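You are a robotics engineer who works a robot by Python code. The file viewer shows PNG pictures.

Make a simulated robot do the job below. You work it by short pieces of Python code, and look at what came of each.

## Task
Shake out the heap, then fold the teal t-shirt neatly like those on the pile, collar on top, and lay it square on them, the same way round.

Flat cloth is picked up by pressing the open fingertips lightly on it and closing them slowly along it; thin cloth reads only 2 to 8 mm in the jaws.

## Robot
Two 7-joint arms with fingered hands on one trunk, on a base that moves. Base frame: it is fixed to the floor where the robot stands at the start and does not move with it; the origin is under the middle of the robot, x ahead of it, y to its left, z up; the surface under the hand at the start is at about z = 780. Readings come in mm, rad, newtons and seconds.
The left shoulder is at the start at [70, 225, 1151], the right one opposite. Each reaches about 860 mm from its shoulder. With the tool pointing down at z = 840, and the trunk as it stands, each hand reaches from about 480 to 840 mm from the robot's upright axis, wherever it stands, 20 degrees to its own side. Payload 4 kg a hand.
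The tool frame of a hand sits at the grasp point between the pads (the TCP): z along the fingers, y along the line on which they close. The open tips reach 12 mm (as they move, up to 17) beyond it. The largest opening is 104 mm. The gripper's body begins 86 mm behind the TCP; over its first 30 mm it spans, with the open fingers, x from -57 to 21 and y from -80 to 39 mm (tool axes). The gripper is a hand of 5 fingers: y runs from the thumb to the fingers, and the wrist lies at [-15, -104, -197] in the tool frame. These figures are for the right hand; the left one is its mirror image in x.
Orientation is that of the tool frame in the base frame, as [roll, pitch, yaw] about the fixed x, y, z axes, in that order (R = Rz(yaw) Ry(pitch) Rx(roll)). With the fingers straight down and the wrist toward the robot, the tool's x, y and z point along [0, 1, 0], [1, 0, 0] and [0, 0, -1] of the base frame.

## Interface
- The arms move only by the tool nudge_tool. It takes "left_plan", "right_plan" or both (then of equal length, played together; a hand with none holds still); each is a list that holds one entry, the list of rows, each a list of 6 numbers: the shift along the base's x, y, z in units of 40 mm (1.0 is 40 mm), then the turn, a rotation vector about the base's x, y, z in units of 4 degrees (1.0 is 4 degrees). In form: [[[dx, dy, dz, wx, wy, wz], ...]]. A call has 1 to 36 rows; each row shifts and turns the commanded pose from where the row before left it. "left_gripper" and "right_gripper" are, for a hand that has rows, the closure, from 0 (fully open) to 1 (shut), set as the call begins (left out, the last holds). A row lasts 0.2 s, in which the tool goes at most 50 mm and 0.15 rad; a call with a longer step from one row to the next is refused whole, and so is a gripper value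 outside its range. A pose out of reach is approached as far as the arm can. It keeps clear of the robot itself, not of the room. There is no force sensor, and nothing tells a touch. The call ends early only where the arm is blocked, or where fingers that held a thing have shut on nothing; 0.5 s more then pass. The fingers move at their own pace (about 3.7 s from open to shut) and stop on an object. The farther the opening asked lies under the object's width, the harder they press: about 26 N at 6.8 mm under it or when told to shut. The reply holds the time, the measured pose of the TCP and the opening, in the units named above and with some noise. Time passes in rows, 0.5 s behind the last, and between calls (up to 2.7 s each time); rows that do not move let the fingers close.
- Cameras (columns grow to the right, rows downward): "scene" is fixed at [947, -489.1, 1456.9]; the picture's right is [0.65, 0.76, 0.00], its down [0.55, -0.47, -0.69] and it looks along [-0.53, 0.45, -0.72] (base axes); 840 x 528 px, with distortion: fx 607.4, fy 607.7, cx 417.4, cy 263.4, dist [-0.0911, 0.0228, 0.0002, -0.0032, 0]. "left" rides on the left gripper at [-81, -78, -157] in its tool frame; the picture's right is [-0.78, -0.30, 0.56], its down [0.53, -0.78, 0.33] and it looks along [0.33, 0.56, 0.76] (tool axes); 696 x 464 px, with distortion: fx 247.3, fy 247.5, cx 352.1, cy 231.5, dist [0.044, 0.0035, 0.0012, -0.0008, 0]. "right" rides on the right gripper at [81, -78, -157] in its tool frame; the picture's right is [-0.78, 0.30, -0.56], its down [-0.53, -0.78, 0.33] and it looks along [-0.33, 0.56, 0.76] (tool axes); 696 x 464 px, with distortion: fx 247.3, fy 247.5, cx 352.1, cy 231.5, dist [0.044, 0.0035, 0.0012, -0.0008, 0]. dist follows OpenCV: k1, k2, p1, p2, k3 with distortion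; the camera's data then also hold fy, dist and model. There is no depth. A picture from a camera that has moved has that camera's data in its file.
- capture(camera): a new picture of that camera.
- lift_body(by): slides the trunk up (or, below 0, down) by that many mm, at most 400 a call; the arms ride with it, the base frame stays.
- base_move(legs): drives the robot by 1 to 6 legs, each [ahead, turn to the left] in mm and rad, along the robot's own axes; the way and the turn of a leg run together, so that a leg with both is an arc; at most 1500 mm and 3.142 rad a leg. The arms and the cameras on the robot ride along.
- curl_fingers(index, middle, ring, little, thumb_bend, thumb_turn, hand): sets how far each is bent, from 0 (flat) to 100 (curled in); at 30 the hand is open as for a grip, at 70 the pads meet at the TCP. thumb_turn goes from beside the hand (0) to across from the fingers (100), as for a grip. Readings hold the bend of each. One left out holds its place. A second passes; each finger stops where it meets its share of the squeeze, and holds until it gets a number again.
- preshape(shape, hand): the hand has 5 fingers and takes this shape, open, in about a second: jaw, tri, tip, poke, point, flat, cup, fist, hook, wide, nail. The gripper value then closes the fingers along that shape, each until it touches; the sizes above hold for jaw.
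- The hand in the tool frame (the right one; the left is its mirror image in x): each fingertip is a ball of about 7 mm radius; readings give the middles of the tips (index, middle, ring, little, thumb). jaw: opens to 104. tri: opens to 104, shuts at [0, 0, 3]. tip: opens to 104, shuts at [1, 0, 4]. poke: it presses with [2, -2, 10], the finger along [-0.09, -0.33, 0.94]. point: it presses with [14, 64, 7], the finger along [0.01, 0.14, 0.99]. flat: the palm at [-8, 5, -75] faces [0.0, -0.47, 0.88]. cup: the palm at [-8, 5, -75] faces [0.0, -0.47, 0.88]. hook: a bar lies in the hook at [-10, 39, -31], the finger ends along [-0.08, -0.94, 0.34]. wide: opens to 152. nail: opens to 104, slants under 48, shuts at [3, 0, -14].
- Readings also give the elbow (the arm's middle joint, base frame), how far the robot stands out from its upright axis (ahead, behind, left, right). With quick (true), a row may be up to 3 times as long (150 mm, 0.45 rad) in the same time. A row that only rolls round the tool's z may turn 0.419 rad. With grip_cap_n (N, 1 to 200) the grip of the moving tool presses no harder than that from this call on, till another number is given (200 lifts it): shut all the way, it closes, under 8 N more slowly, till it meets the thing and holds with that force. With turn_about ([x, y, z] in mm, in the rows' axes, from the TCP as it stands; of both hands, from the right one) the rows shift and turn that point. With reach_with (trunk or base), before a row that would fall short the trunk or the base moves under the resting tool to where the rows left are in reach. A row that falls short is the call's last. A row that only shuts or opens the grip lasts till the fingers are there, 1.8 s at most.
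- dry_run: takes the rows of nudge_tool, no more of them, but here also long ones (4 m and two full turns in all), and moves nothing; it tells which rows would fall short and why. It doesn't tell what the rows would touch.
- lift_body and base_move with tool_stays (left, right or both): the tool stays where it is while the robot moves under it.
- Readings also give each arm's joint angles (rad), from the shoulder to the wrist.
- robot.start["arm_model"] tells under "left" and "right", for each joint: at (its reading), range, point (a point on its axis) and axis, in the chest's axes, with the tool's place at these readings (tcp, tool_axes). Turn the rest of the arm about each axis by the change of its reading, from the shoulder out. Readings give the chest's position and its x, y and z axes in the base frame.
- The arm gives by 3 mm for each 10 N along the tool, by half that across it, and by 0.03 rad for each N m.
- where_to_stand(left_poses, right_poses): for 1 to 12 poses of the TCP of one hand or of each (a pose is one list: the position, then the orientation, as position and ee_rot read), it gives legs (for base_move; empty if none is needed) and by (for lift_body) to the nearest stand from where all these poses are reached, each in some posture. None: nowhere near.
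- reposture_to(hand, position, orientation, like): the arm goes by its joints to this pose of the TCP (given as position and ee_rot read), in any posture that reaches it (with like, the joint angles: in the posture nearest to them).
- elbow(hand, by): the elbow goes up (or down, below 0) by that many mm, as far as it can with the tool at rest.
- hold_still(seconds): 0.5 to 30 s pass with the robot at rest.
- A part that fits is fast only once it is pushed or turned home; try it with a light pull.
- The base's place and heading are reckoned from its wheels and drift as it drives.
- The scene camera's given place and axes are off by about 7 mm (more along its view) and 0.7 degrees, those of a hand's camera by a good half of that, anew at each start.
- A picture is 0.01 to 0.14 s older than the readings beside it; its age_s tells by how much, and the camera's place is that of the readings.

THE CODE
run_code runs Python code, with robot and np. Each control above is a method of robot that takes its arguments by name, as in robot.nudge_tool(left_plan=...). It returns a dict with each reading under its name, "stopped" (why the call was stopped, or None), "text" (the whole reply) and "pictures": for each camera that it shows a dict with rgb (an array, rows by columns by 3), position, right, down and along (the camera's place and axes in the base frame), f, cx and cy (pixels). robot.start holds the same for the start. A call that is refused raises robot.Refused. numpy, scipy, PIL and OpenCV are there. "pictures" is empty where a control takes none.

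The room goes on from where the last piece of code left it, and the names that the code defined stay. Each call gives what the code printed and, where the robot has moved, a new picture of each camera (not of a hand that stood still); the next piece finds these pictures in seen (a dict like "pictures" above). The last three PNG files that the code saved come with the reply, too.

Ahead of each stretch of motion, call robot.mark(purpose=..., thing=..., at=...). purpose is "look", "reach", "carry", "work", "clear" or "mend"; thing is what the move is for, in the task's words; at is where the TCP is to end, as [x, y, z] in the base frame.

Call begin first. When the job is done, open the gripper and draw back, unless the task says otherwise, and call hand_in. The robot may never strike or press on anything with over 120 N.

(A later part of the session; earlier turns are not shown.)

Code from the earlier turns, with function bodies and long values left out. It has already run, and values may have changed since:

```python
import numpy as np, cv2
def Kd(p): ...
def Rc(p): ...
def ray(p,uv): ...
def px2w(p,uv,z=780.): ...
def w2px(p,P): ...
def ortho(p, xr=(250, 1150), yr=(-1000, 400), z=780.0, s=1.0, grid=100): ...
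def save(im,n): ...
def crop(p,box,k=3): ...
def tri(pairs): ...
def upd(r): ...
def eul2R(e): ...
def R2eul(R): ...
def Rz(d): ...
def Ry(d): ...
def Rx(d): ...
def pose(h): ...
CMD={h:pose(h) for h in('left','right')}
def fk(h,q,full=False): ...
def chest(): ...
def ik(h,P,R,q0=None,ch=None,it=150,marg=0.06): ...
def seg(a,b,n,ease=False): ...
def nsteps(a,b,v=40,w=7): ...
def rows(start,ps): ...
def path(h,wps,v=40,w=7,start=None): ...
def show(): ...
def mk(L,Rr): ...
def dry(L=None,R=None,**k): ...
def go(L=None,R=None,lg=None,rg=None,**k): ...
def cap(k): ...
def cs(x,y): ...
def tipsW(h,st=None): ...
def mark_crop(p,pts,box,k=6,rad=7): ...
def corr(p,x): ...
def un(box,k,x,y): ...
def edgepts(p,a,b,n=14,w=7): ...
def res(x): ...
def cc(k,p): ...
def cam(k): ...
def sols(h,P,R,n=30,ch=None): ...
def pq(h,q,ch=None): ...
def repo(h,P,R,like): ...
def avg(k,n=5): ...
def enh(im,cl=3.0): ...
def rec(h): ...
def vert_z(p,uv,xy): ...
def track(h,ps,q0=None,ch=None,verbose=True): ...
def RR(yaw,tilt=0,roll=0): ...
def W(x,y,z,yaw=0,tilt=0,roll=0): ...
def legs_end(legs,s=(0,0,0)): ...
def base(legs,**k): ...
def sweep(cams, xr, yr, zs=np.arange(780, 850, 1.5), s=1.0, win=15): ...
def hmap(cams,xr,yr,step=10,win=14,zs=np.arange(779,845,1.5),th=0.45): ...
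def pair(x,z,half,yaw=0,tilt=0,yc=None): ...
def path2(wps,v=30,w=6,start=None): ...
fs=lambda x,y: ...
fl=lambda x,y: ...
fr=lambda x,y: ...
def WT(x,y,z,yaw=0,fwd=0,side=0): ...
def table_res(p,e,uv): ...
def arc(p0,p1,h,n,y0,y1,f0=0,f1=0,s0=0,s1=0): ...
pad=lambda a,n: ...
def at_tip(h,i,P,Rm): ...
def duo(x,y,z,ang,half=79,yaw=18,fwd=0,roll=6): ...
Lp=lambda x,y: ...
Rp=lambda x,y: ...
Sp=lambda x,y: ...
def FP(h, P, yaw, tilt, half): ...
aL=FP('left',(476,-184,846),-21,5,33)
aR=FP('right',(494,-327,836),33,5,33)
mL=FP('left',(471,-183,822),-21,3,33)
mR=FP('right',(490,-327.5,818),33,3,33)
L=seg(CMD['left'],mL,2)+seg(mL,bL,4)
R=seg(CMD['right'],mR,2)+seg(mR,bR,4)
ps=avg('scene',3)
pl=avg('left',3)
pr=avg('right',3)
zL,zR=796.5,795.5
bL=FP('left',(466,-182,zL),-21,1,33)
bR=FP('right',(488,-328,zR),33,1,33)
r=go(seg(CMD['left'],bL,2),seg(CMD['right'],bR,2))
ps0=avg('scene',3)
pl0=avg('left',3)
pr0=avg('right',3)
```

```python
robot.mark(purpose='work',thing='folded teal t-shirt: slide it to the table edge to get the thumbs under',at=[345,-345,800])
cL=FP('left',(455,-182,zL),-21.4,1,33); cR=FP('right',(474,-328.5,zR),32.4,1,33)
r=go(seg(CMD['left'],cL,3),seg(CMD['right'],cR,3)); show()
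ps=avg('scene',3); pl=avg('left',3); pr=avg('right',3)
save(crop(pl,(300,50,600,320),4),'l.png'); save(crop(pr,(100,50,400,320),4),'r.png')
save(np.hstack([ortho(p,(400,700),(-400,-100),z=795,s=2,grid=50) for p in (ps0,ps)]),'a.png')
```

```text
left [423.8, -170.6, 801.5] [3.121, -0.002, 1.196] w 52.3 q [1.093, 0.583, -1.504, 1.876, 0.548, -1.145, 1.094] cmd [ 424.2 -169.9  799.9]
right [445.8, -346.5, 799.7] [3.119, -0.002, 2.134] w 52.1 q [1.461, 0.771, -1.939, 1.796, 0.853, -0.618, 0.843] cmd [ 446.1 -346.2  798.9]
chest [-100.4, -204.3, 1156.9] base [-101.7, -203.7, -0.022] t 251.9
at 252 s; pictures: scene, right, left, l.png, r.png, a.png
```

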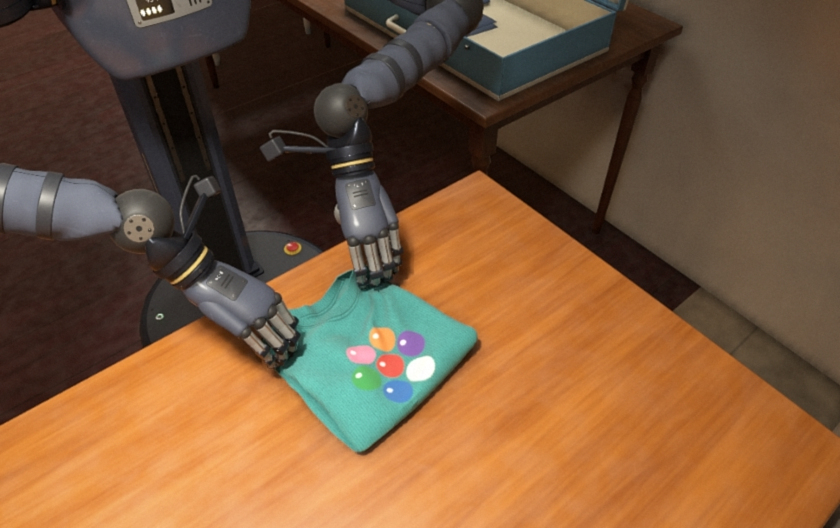

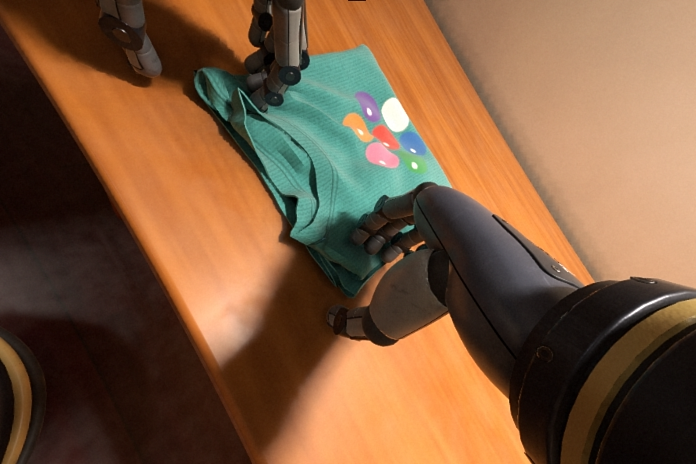

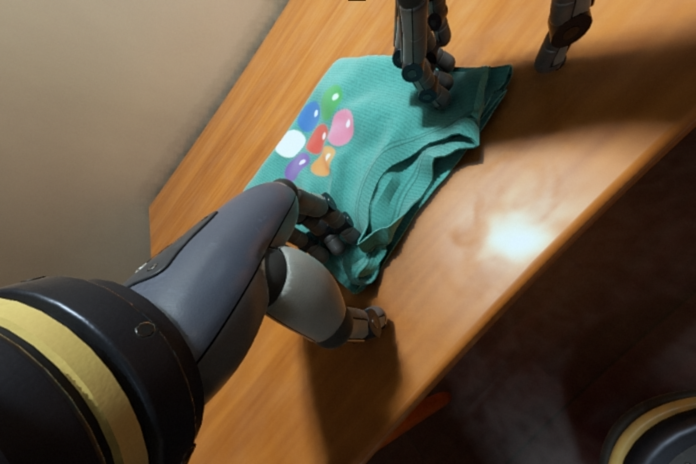

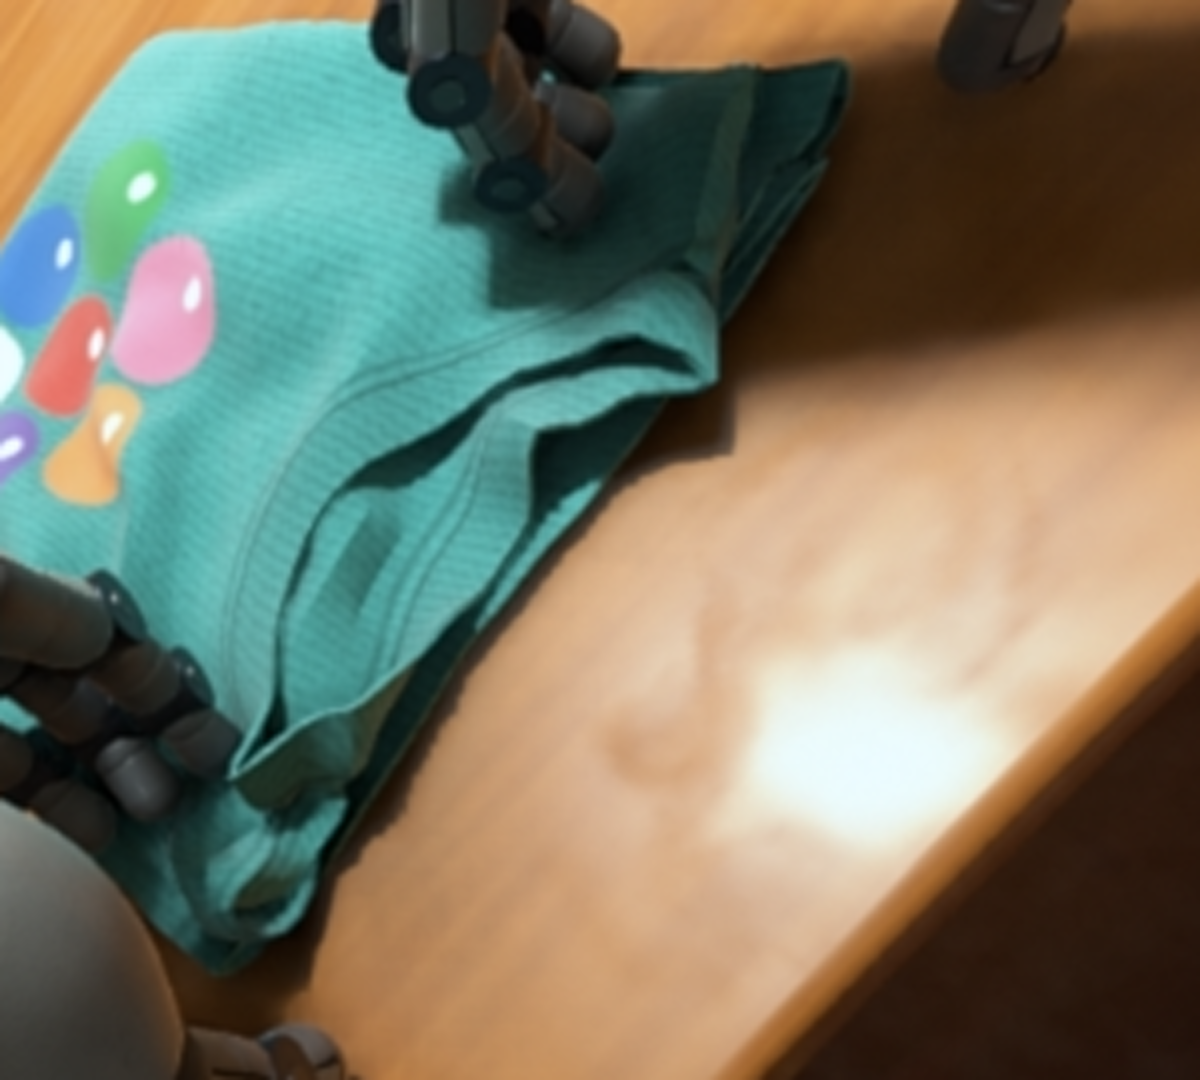

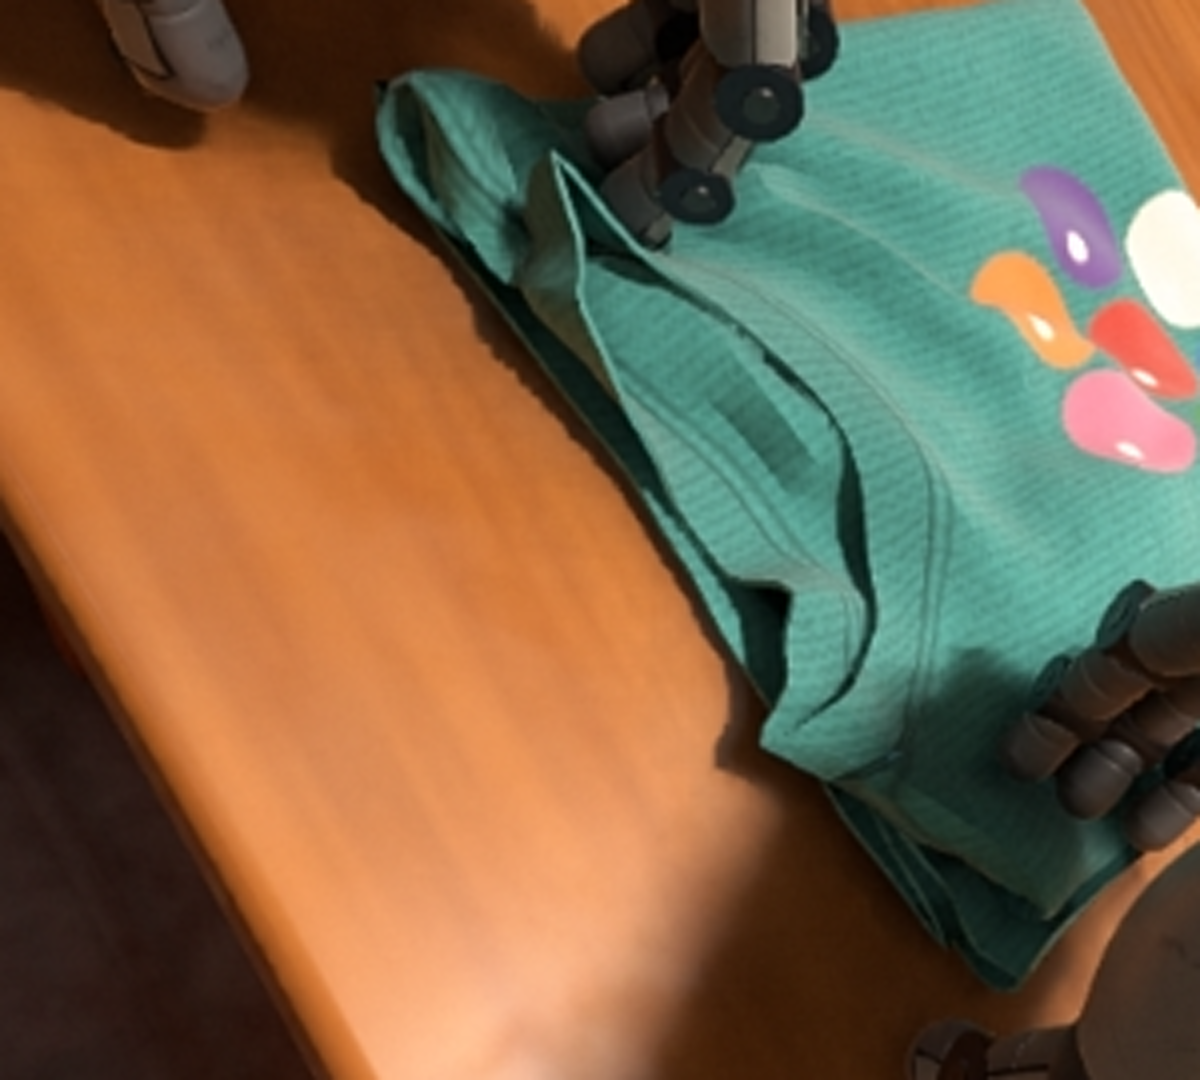

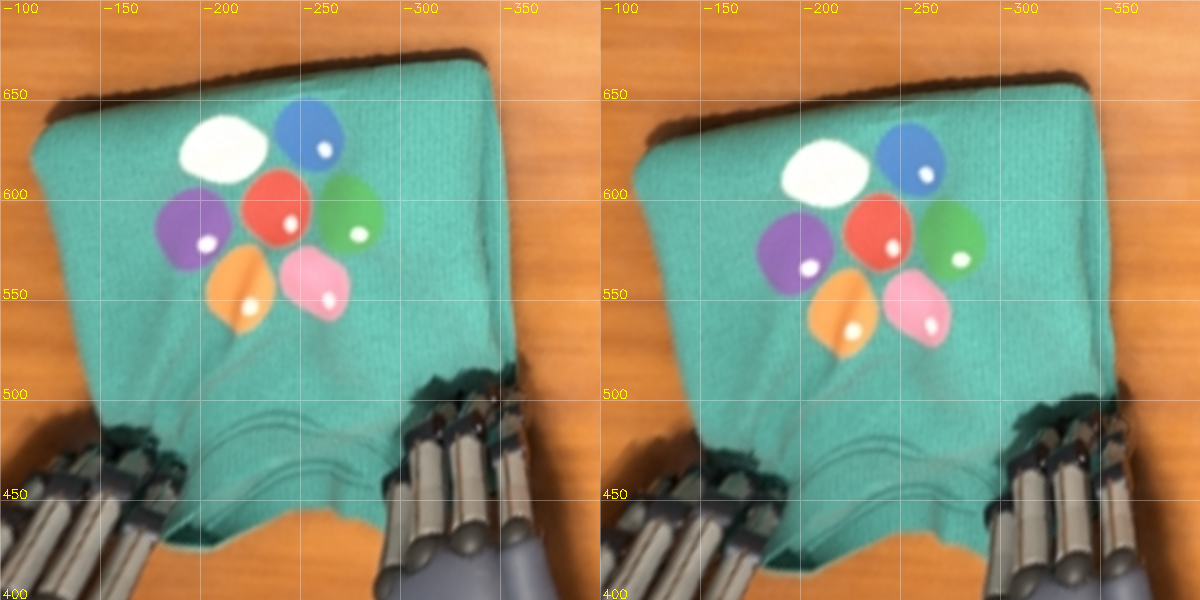

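```python
cL=FP('left',(395,-182,zL),-25.5,1,33); cR=FP('right',(403,-329.7,zR),28,1,33)
L=seg(CMD['left'],cL,9); R=seg(CMD['right'],cR,9)
print(robot.dry_run(**mk(L,R))['text'][:30])
r=go(L,R); show()
ps=avg('scene',3); pl=avg('left',3); pr=avg('right',3)
save(crop(pl,(300,50,600,320),4),'l.png'); save(crop(pr,(100,50,400,320),4),'r.png')
save(ortho(ps,(320,660),(-420,-80),z=798,s=2.5,grid=50),'a.png')
```

```text
every row is in reach
left fin
left [364.5, -168.5, 801.5] [3.121, -0.003, 1.129] w 52.6 q [1.04, 0.646, -1.527, 2.07, 0.471, -1.203, 1.133] cmd [ 365.2 -167.8  799.9]
right [373.9, -345.4, 799.3] [3.119, -0.005, 2.061] w 51.8 q [1.368, 0.883, -1.894, 2.072, 0.583, -0.806, 1.108] cmd [ 373.8 -345.2  798.9]
chest [-100.4, -204.1, 1157.4] base [-101.7, -203.7, -0.022] t 254.2
at 254 s; pictures: scene, right, left, l.png, r.png, a.png
```

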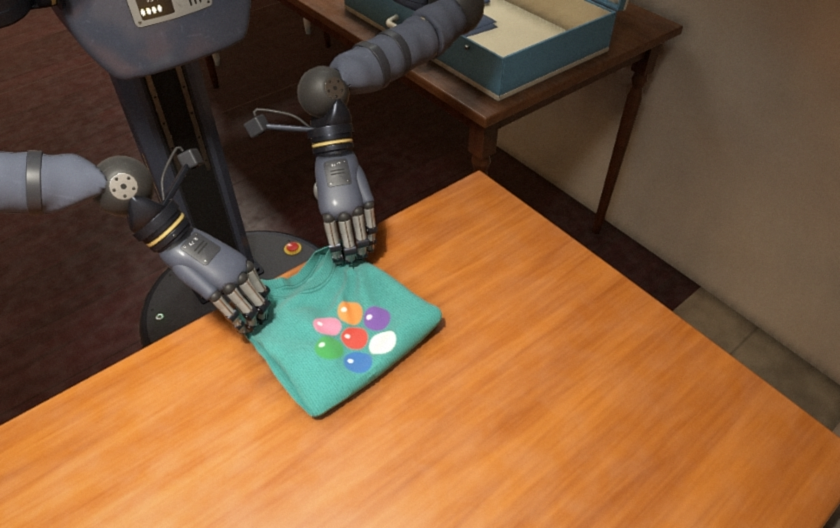

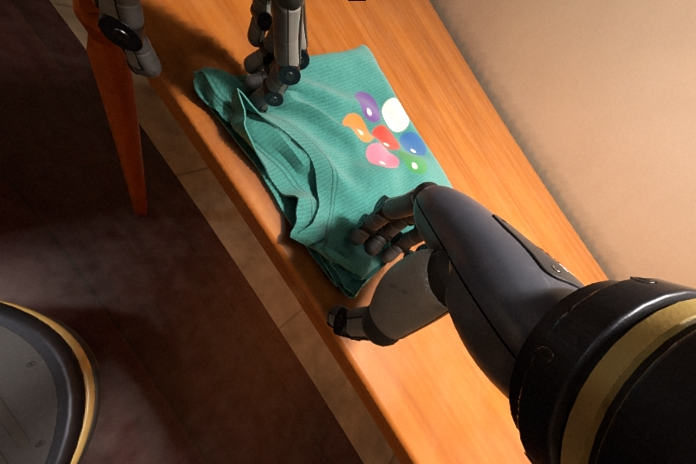

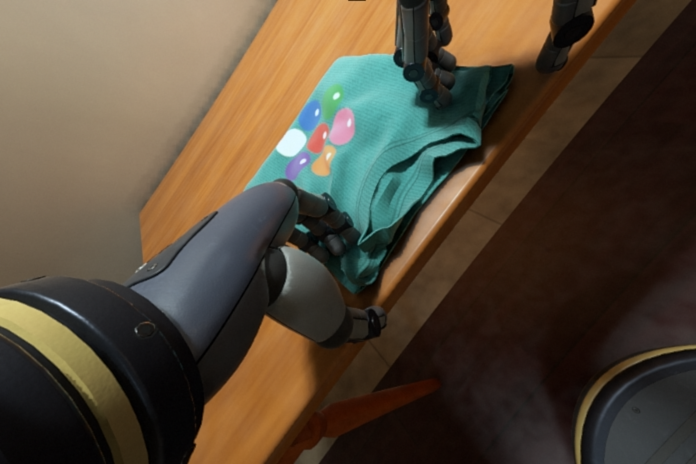

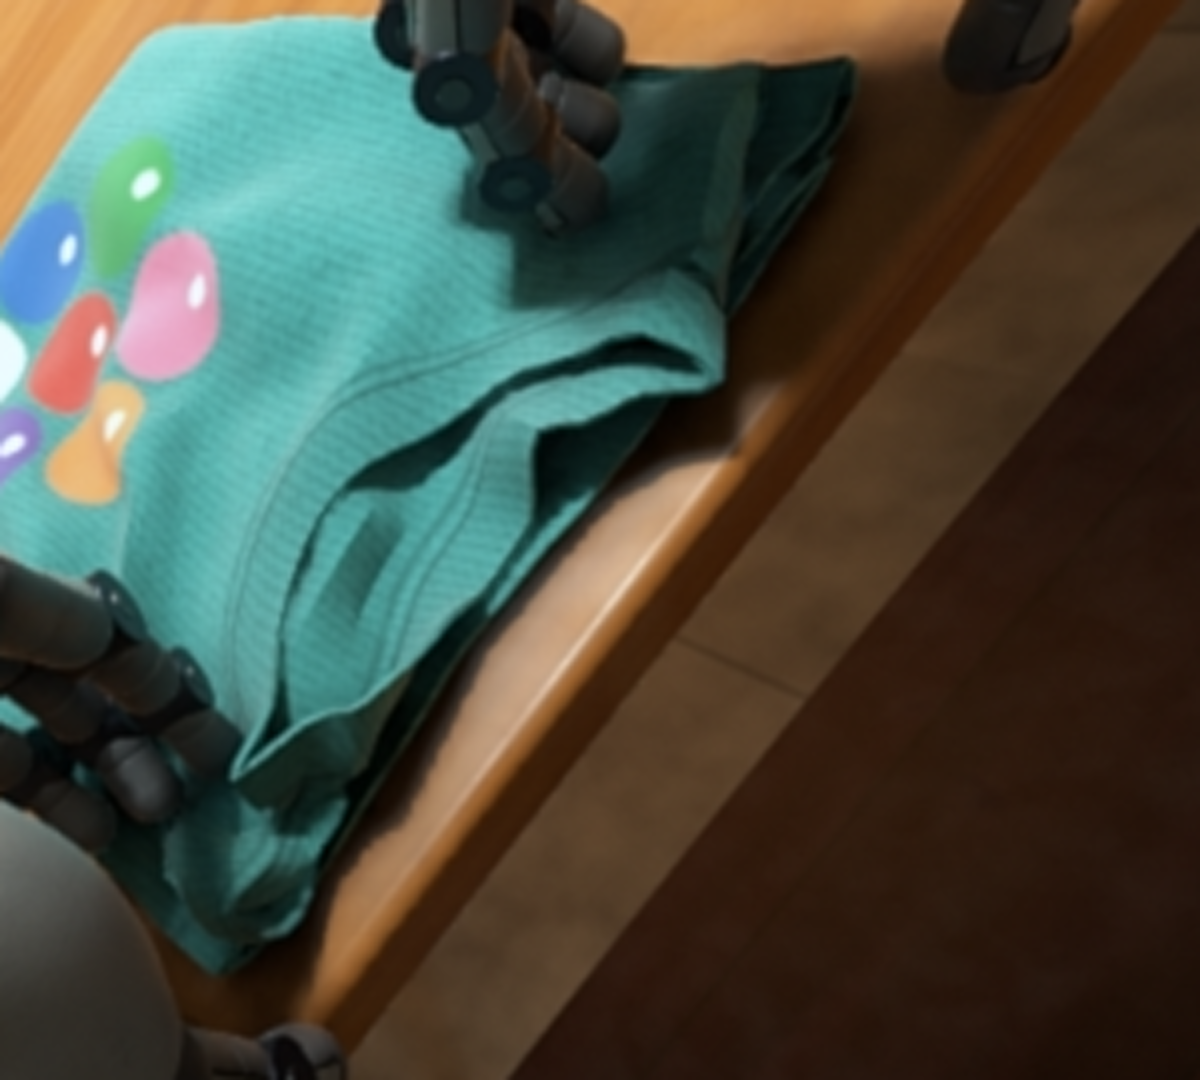

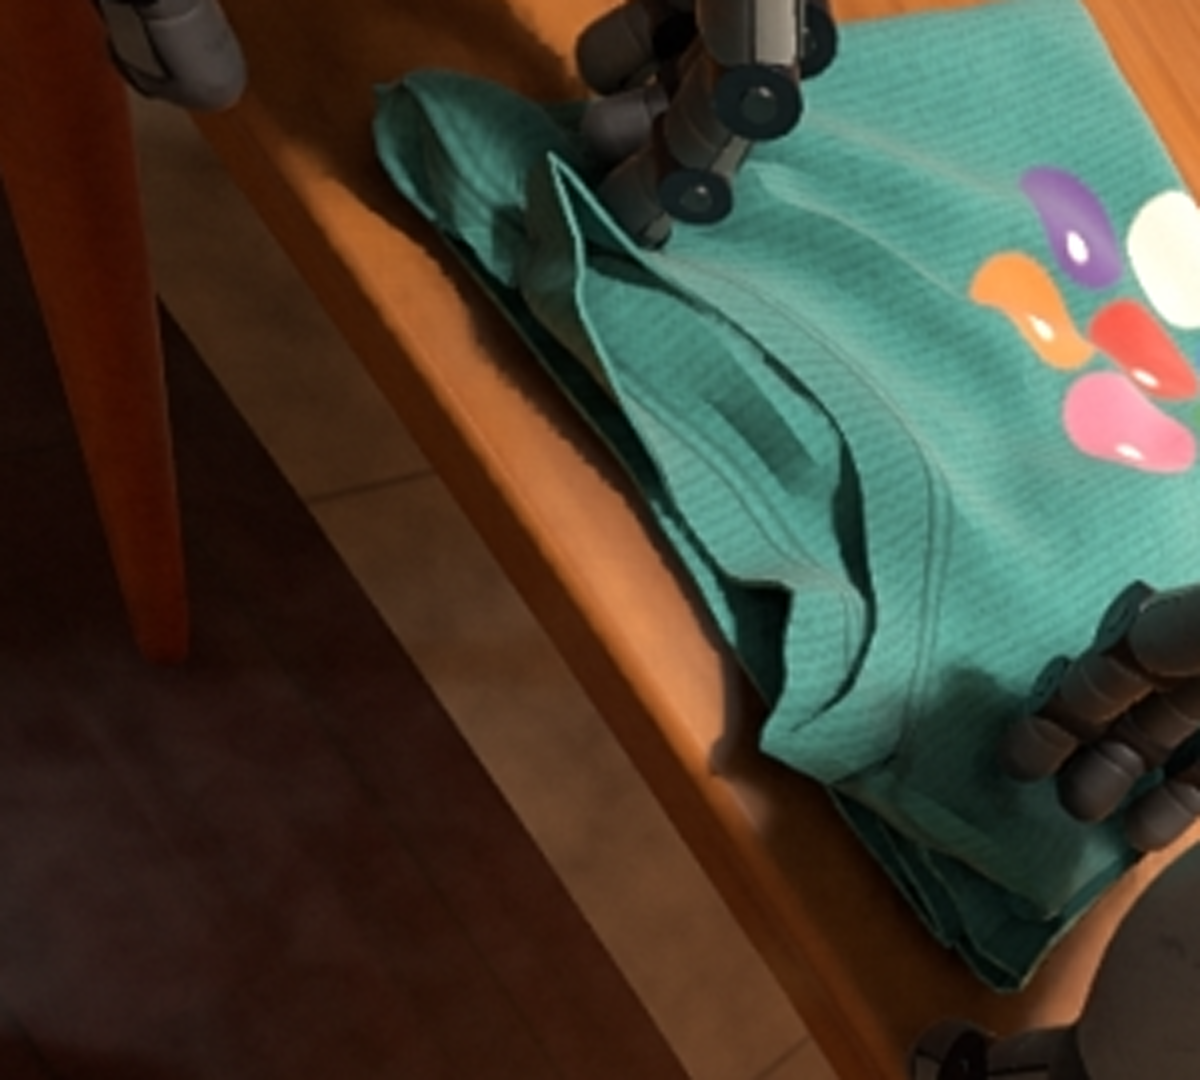

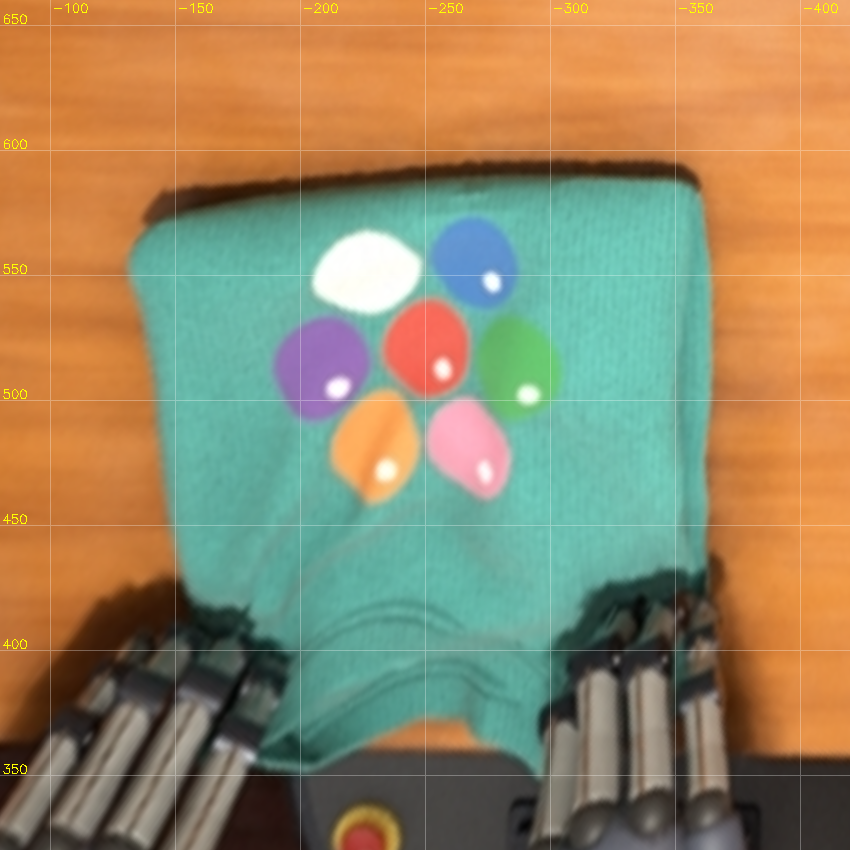

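```python
L=[];R=[]
n=12
for i in range(1,n+1):
    s=i/n; sx=min(1,s/0.75); t=1+41*np.clip((s-0.2)/0.8,0,1)
    L.append(FP('left',(395+(351-395)*sx,-182,zL+0.5*s),-25.5+5.5*s,t,33))
    R.append(FP('right',(403+(349-403)*sx,-329.7,zR+0.5*s),28-8*s,t,33))
for a,b in zip(L,R): print(np.round(a[0]+a[1]@[0,-34,3]),np.round(b[0]+b[1]@[0,-34,3]))
d=robot.dry_run(**mk(L,R)); print(d['text'][:30])
if d['text'].startswith('every'):
    r=go(L,R); show()
    ps=avg('scene',3); pl=avg('left',3); pr=avg('right',3)
    save(crop(pl,(300,70,600,360),4),'l.png'); save(crop(pr,(100,70,400,360),4),'r.png')
    save(ortho(ps,(280,620),(-420,-80),z=798,s=2.5,grid=50),'a.png')
    print(np.round(tipsW('left'),1)); print(np.round(tipsW('right'),1))
```

```text
[ 329. -154.  796.] [ 337. -360.  795.]
[ 324. -154.  796.] [ 331. -360.  795.]
[ 319. -155.  793.] [ 325. -359.  792.]
[ 315. -155.  789.] [ 319. -358.  788.]
[ 310. -156.  784.] [ 313. -357.  783.]
[ 306. -157.  779.] [ 308. -356.  778.]
[ 302. -158.  774.] [ 303. -355.  773.]
[ 299. -159.  770.] [ 299. -353.  769.]
[ 296. -161.  765.] [ 294. -352.  764.]
[ 298. -162.  761.] [ 296. -350.  760.]
[ 301. -163.  757.] [ 299. -349.  756.]
[ 304. -165.  753.] [ 302. -347.  752.]
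every row is in reach
left fin
left [323.8, -172.6, 778.6] [2.409, 0.001, 1.221] w 51.8 q [0.583, 0.703, -1.681, 2.093, -0.92, -1.201, 1.716] cmd [ 325.4 -172.7  777.9]
right [322.3, -339.3, 777.3] [2.407, -0.001, 1.919] w 51.6 q [0.663, 0.977, -1.761, 2.129, -1.04, -1.038, 1.951] cmd [ 323.4 -339.   776.9]
chest [-100.5, -204.1, 1156.2] base [-101.7, -203.7, -0.022] t 257.2
[[ 347.5 -186.3  798.6]
 [ 353.1 -172.3  798.1]
 [ 356.6 -154.9  800.3]
 [ 355.3 -138.2  810.2]
 [ 301.7 -165.3  753.4]]
[[ 345.6 -324.2  796.5]
 [ 352.5 -341.   797. ]
 [ 356.4 -356.7  799.8]
 [ 354.3 -372.3  810.3]
 [ 299.9 -347.1  752.5]]
at 257 s; pictures: scene, right, left, l.png, r.png, a.png
```

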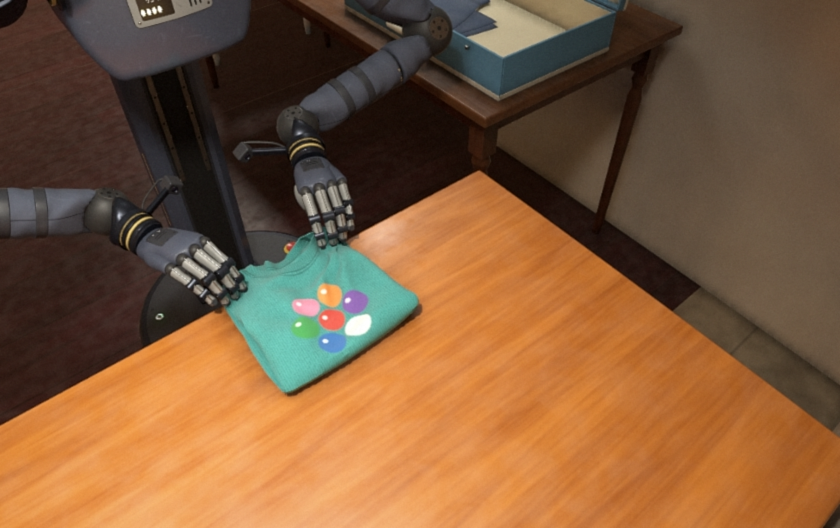

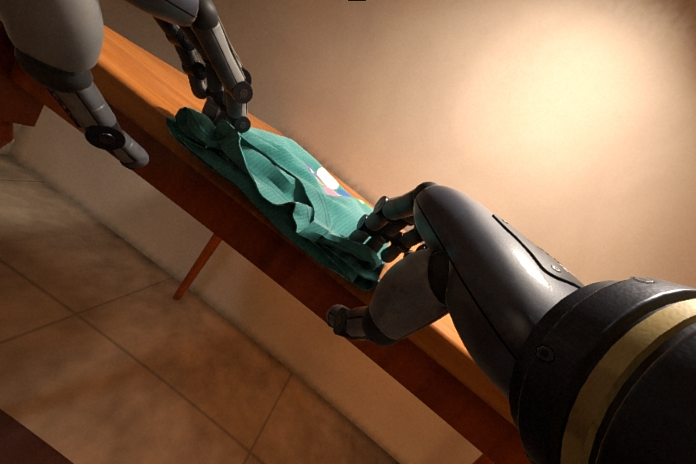

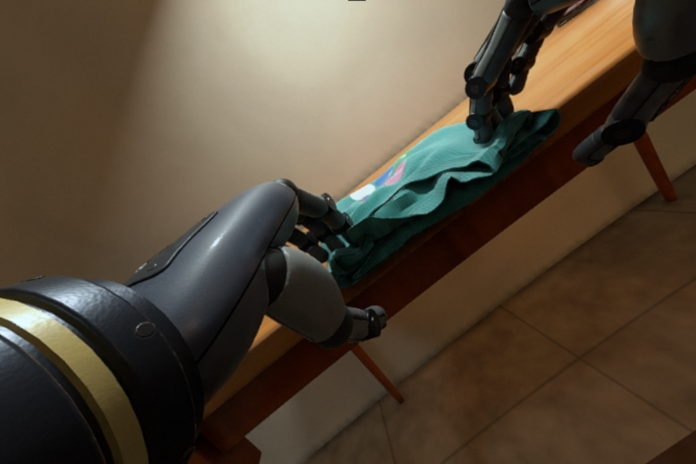

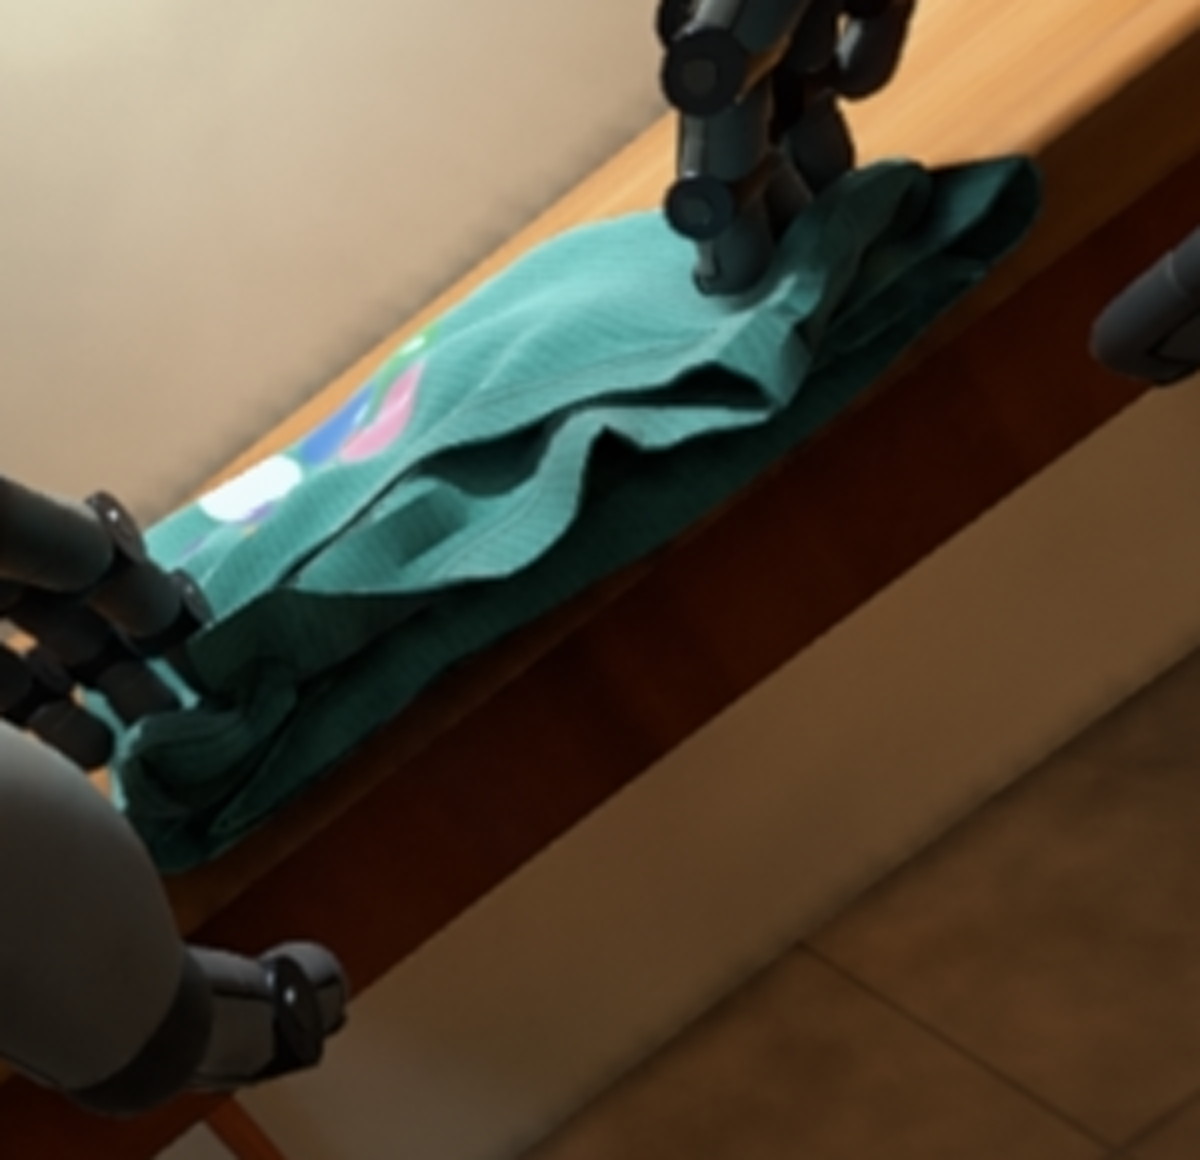

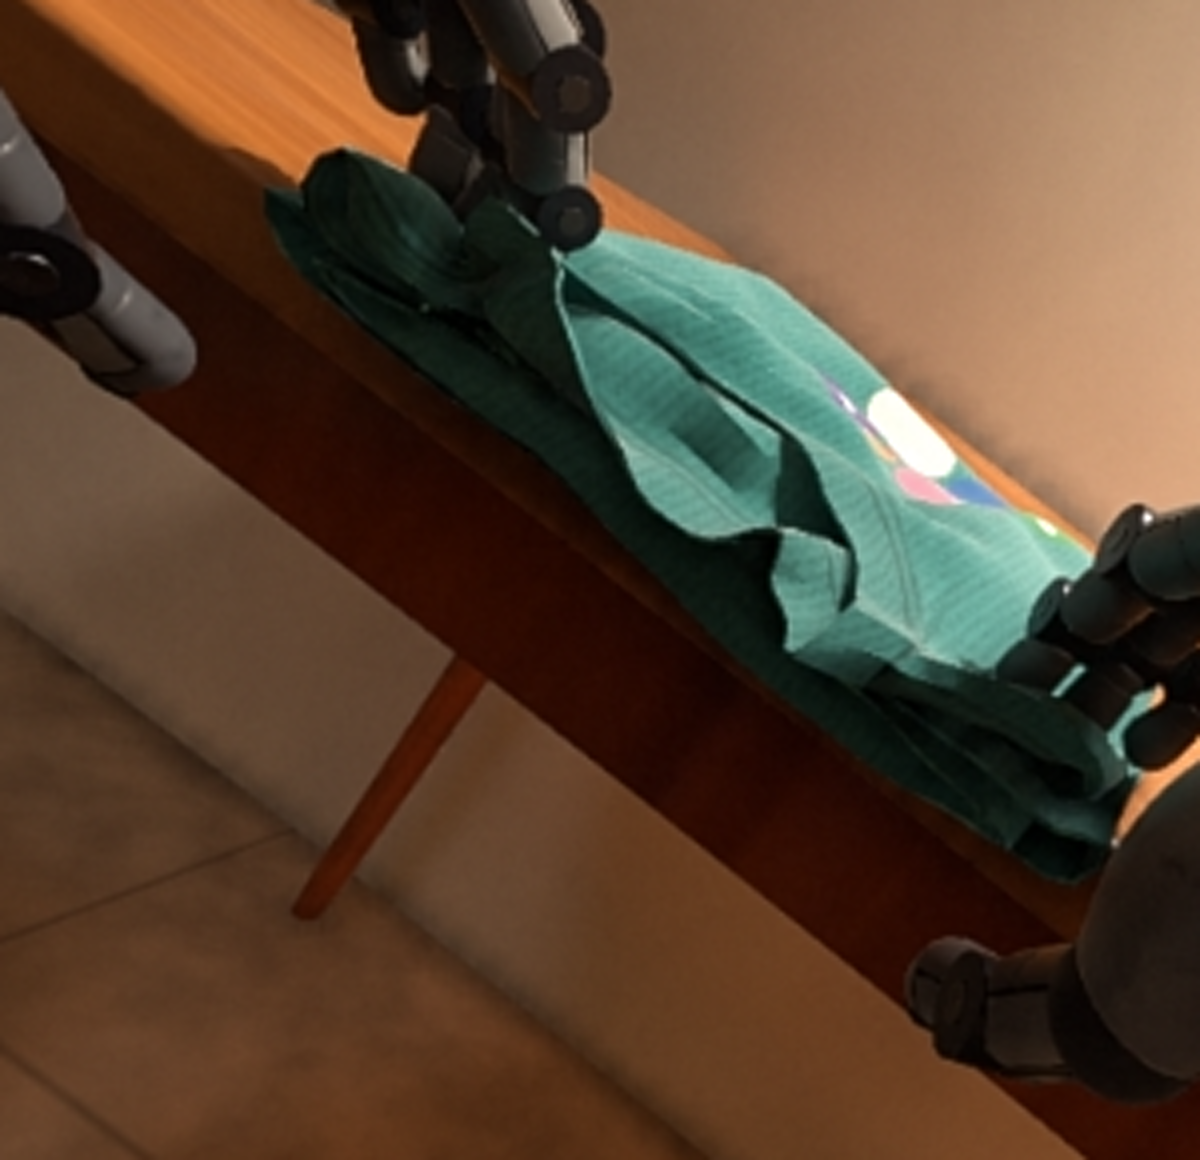

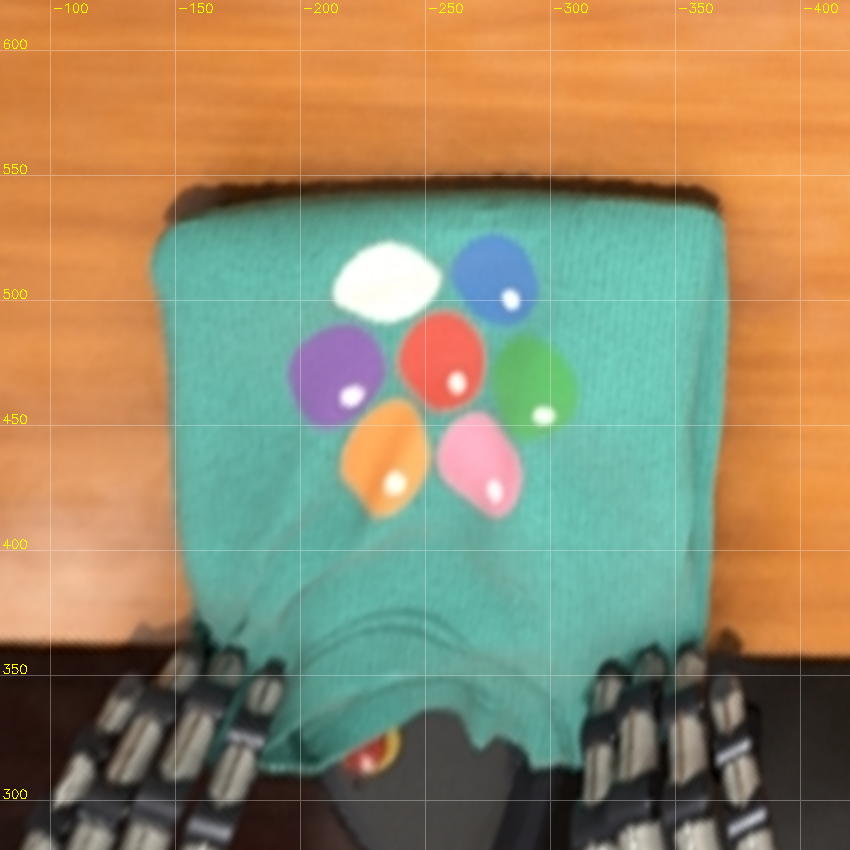

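```python
Lp=lambda x,y:(300+x/4,70+y/4); Rp=lambda x,y:(100+x/4,70+y/4)
F={'hemL':((170,868),(268,205)),'hemR':((1037,175),(1095,868)),'flapL':((212,832),(322,280)),'flapR':((985,268),(1005,840)),'shR':((915,170),(1115,785)),'shL':((125,790),(315,175)),'neckR':((775,408),(790,650)),'neckL':((292,583),(560,262))}
for k,(a,b) in F.items():
    X,e=tri([(pl,Lp(*a)),(pr,Rp(*b))]); print(k,np.round(X),e)
save(enh(crop(pl,(300,70,600,360),4)) if False else np.clip((crop(pl,(300,70,600,360),4)/255.)**0.55*255,0,255).astype(np.uint8),'l.png')
save(np.clip((crop(pr,(100,70,400,360),4)/255.)**0.55*255,0,255).astype(np.uint8),'r.png')
```

```text
hemL [ 319. -159.  783.] [array([-1.4, -2.2]), array([-2. ,  1.6])]
hemR [ 322. -358.  781.] [array([-0.1, -0.1]), array([-0.1,  0.1])]
flapL [ 328. -168.  777.] [array([0.5, 0.7]), array([ 0.6, -0.6])]
flapR [ 320. -341.  774.] [array([-0.5, -0.6]), array([-0.4,  0.5])]
shR [ 337. -353.  792.] [array([-0.6, -0.7]), array([-0.5,  0.6])]
shL [ 323. -161.  795.] [array([1.1, 1.4]), array([ 1.2, -1.3])]
neckR [ 306. -288.  783.] [array([-0.2, -0.2]), array([-0.2,  0.2])]
neckL [ 322. -208.  809.] [array([-1. , -1.3]), array([-1. ,  1.2])]
at 257 s; pictures: l.png, r.png
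```

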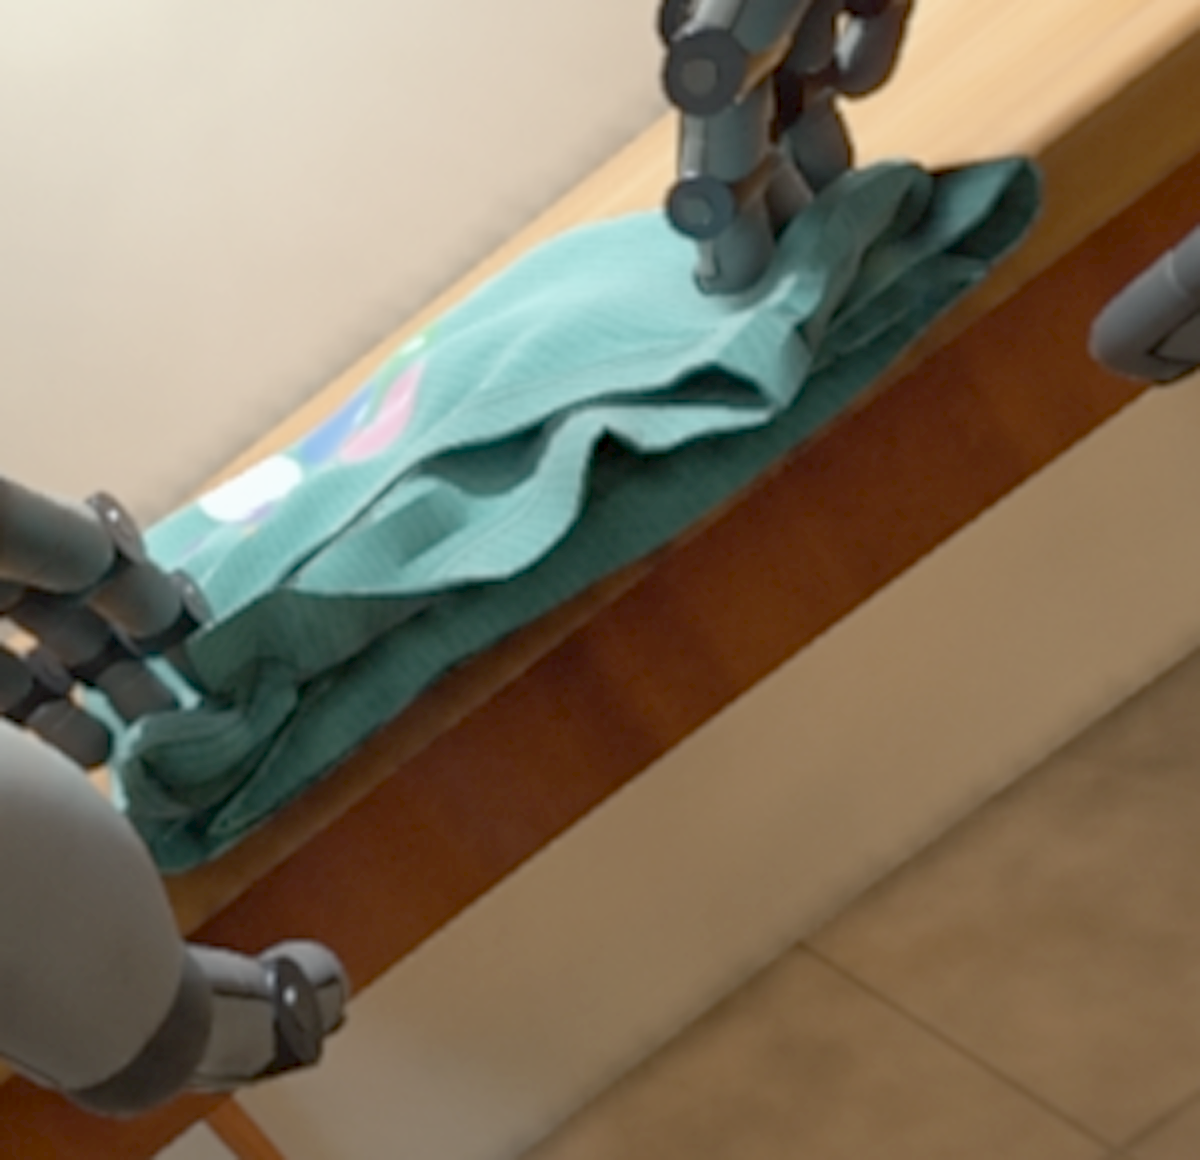

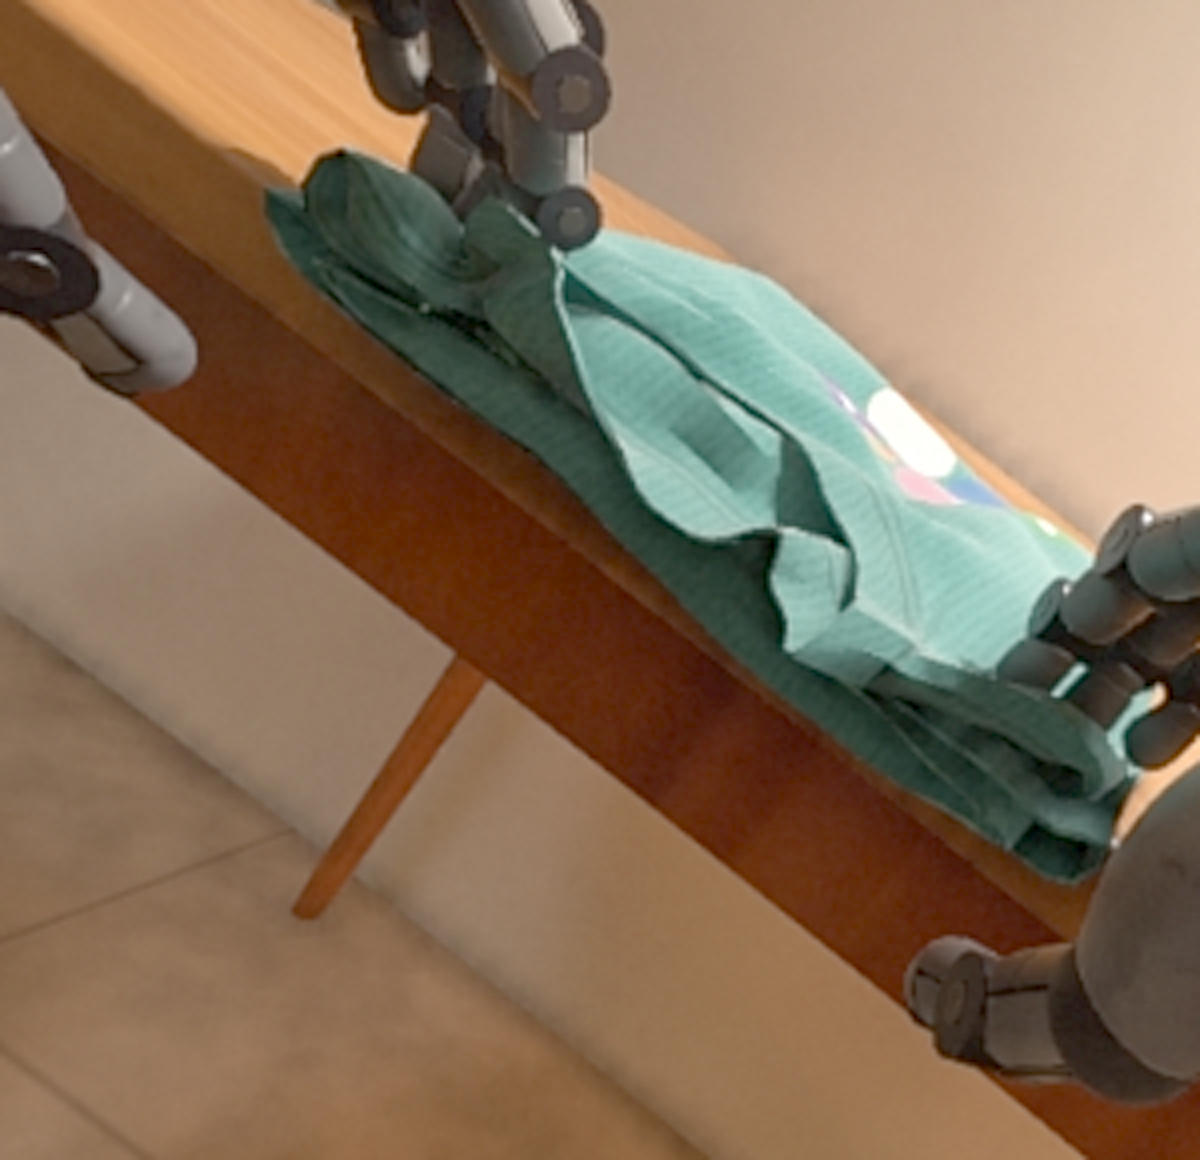

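```python
kf=[(0,0,42),(-1,1,49),(0,10,56),(3,20,61),(10,21,62),(14,13,62),(14,4,63),(14,0,63),(10,0,64),(5,0,65),(0,0,66)]
L=[FP('left',(351+dx,-181,zL+0.5+dz),-20,t,33) for dx,dz,t in kf[1:]]
R=[FP('right',(349+dx,-330.5,zR+0.5+dz),20,t,33) for dx,dz,t in kf[1:]]
for a,b in zip(L,R): print(np.round(a[0]+a[1]@[0,-34,3]),np.round(b[0]+b[1]@[0,-34,3]))
d=robot.dry_run(**mk(L,R)); print(d['text'][:300])
o=track('left',L); o=track('right',R)
```

```text
[ 308. -166.  748.] [ 306. -346.  747.]
[ 315. -168.  752.] [ 313. -344.  751.]
[ 323. -170.  759.] [ 321. -342.  758.]
[ 331. -170.  759.] [ 329. -342.  758.]
[ 335. -170.  751.] [ 333. -342.  750.]
[ 336. -170.  742.] [ 334. -341.  741.]
[ 336. -170.  738.] [ 334. -341.  737.]
[ 333. -171.  737.] [ 331. -341.  736.]
[ 329. -171.  737.] [ 327. -340.  736.]
[ 325. -171.  736.] [ 323. -340.  735.]
every row is in reach
left fingertips at the last pose, as now bent (base frame): [[348.0, -187.0, 797.0], [354.0, -171.0, 797.0], [356.0, -154.0, 799.0], [352.0, -136.0, 806.0], [324.0, -172.0, 737.0]]
right fingertips at the last pose, as now bent (base frame): [[347.0, -325.0, 796.0], [352.0, -34
9 [ 335. -175.  768.] 0 0 [ 0.19  0.59 -1.33  1.74 -1.72 -1.07  2.13] marg 0.78 j 4 elbow [ 29. 188. 877.]
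9 [ 333. -336.  767.] 0 0 [ 0.25  0.82 -1.39  1.77 -1.76 -1.1   2.35] marg 0.65 j 7 elbow [  32. -657.  926.]
at 257 s; pictures: scene
```

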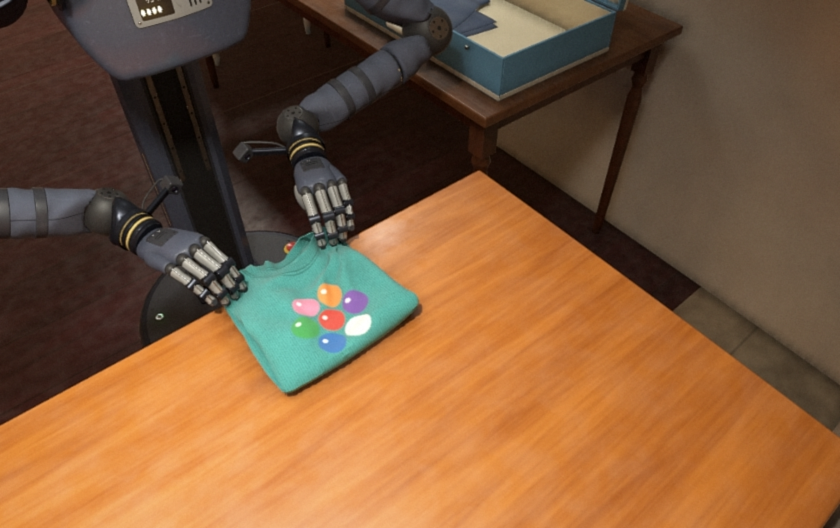

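```python
kf=[(-1,1,49),(0,10,55),(3,20,59),(10,21,60),(14,13,60),(14,4,60),(14,0,60),(10,0,62),(5,0,64),(0,0,65)]
L=[FP('left',(351+dx,-181,zL+0.5+dz),-20,t,33) for dx,dz,t in kf]
R=[FP('right',(349+dx,-330.5,zR+0.5+dz),20,t,33) for dx,dz,t in kf]
r=go(L,R); show()
ps=avg('scene',3); pl=avg('left',3); pr=avg('right',3)
g=lambda im,k=0.55: np.clip((im/255.)**k*255,0,255).astype(np.uint8)
save(g(crop(pl,(300,70,600,360),4)),'l.png'); save(g(crop(pr,(100,70,400,360),4)),'r.png')
save(ortho(ps,(280,620),(-420,-80),z=798,s=2.5,grid=50),'a.png')
print(np.round(tipsW('left'),1)); print(np.round(tipsW('right'),1))
```

```text
left [334.0, -175.4, 769.7] [2.007, -0.001, 1.223] w 52.3 q [0.49, 0.606, -1.723, 1.754, -1.491, -1.321, 2.096] cmd [ 334.5 -175.   768.8]
right [331.8, -337.0, 768.2] [2.011, -0.004, 1.921] w 52.1 q [0.541, 0.831, -1.775, 1.789, -1.578, -1.29, 2.323] cmd [ 332.5 -336.5  767.8]
chest [-100.3, -204.3, 1157.4] base [-101.7, -203.7, -0.022] t 259.8
[[ 348.5 -187.5  799.4]
 [ 354.  -171.7  798.4]
 [ 356.9 -154.2  799.4]
 [ 352.5 -136.3  805.8]
 [ 323.  -172.1  737.4]]
[[ 347.  -324.4  797.4]
 [ 352.6 -341.5  796.7]
 [ 355.9 -358.1  799. ]
 [ 350.6 -374.9  805.8]
 [ 320.1 -340.8  736.2]]
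at 260 s; pictures: scene, right, left, l.png, r.png, a.png
```

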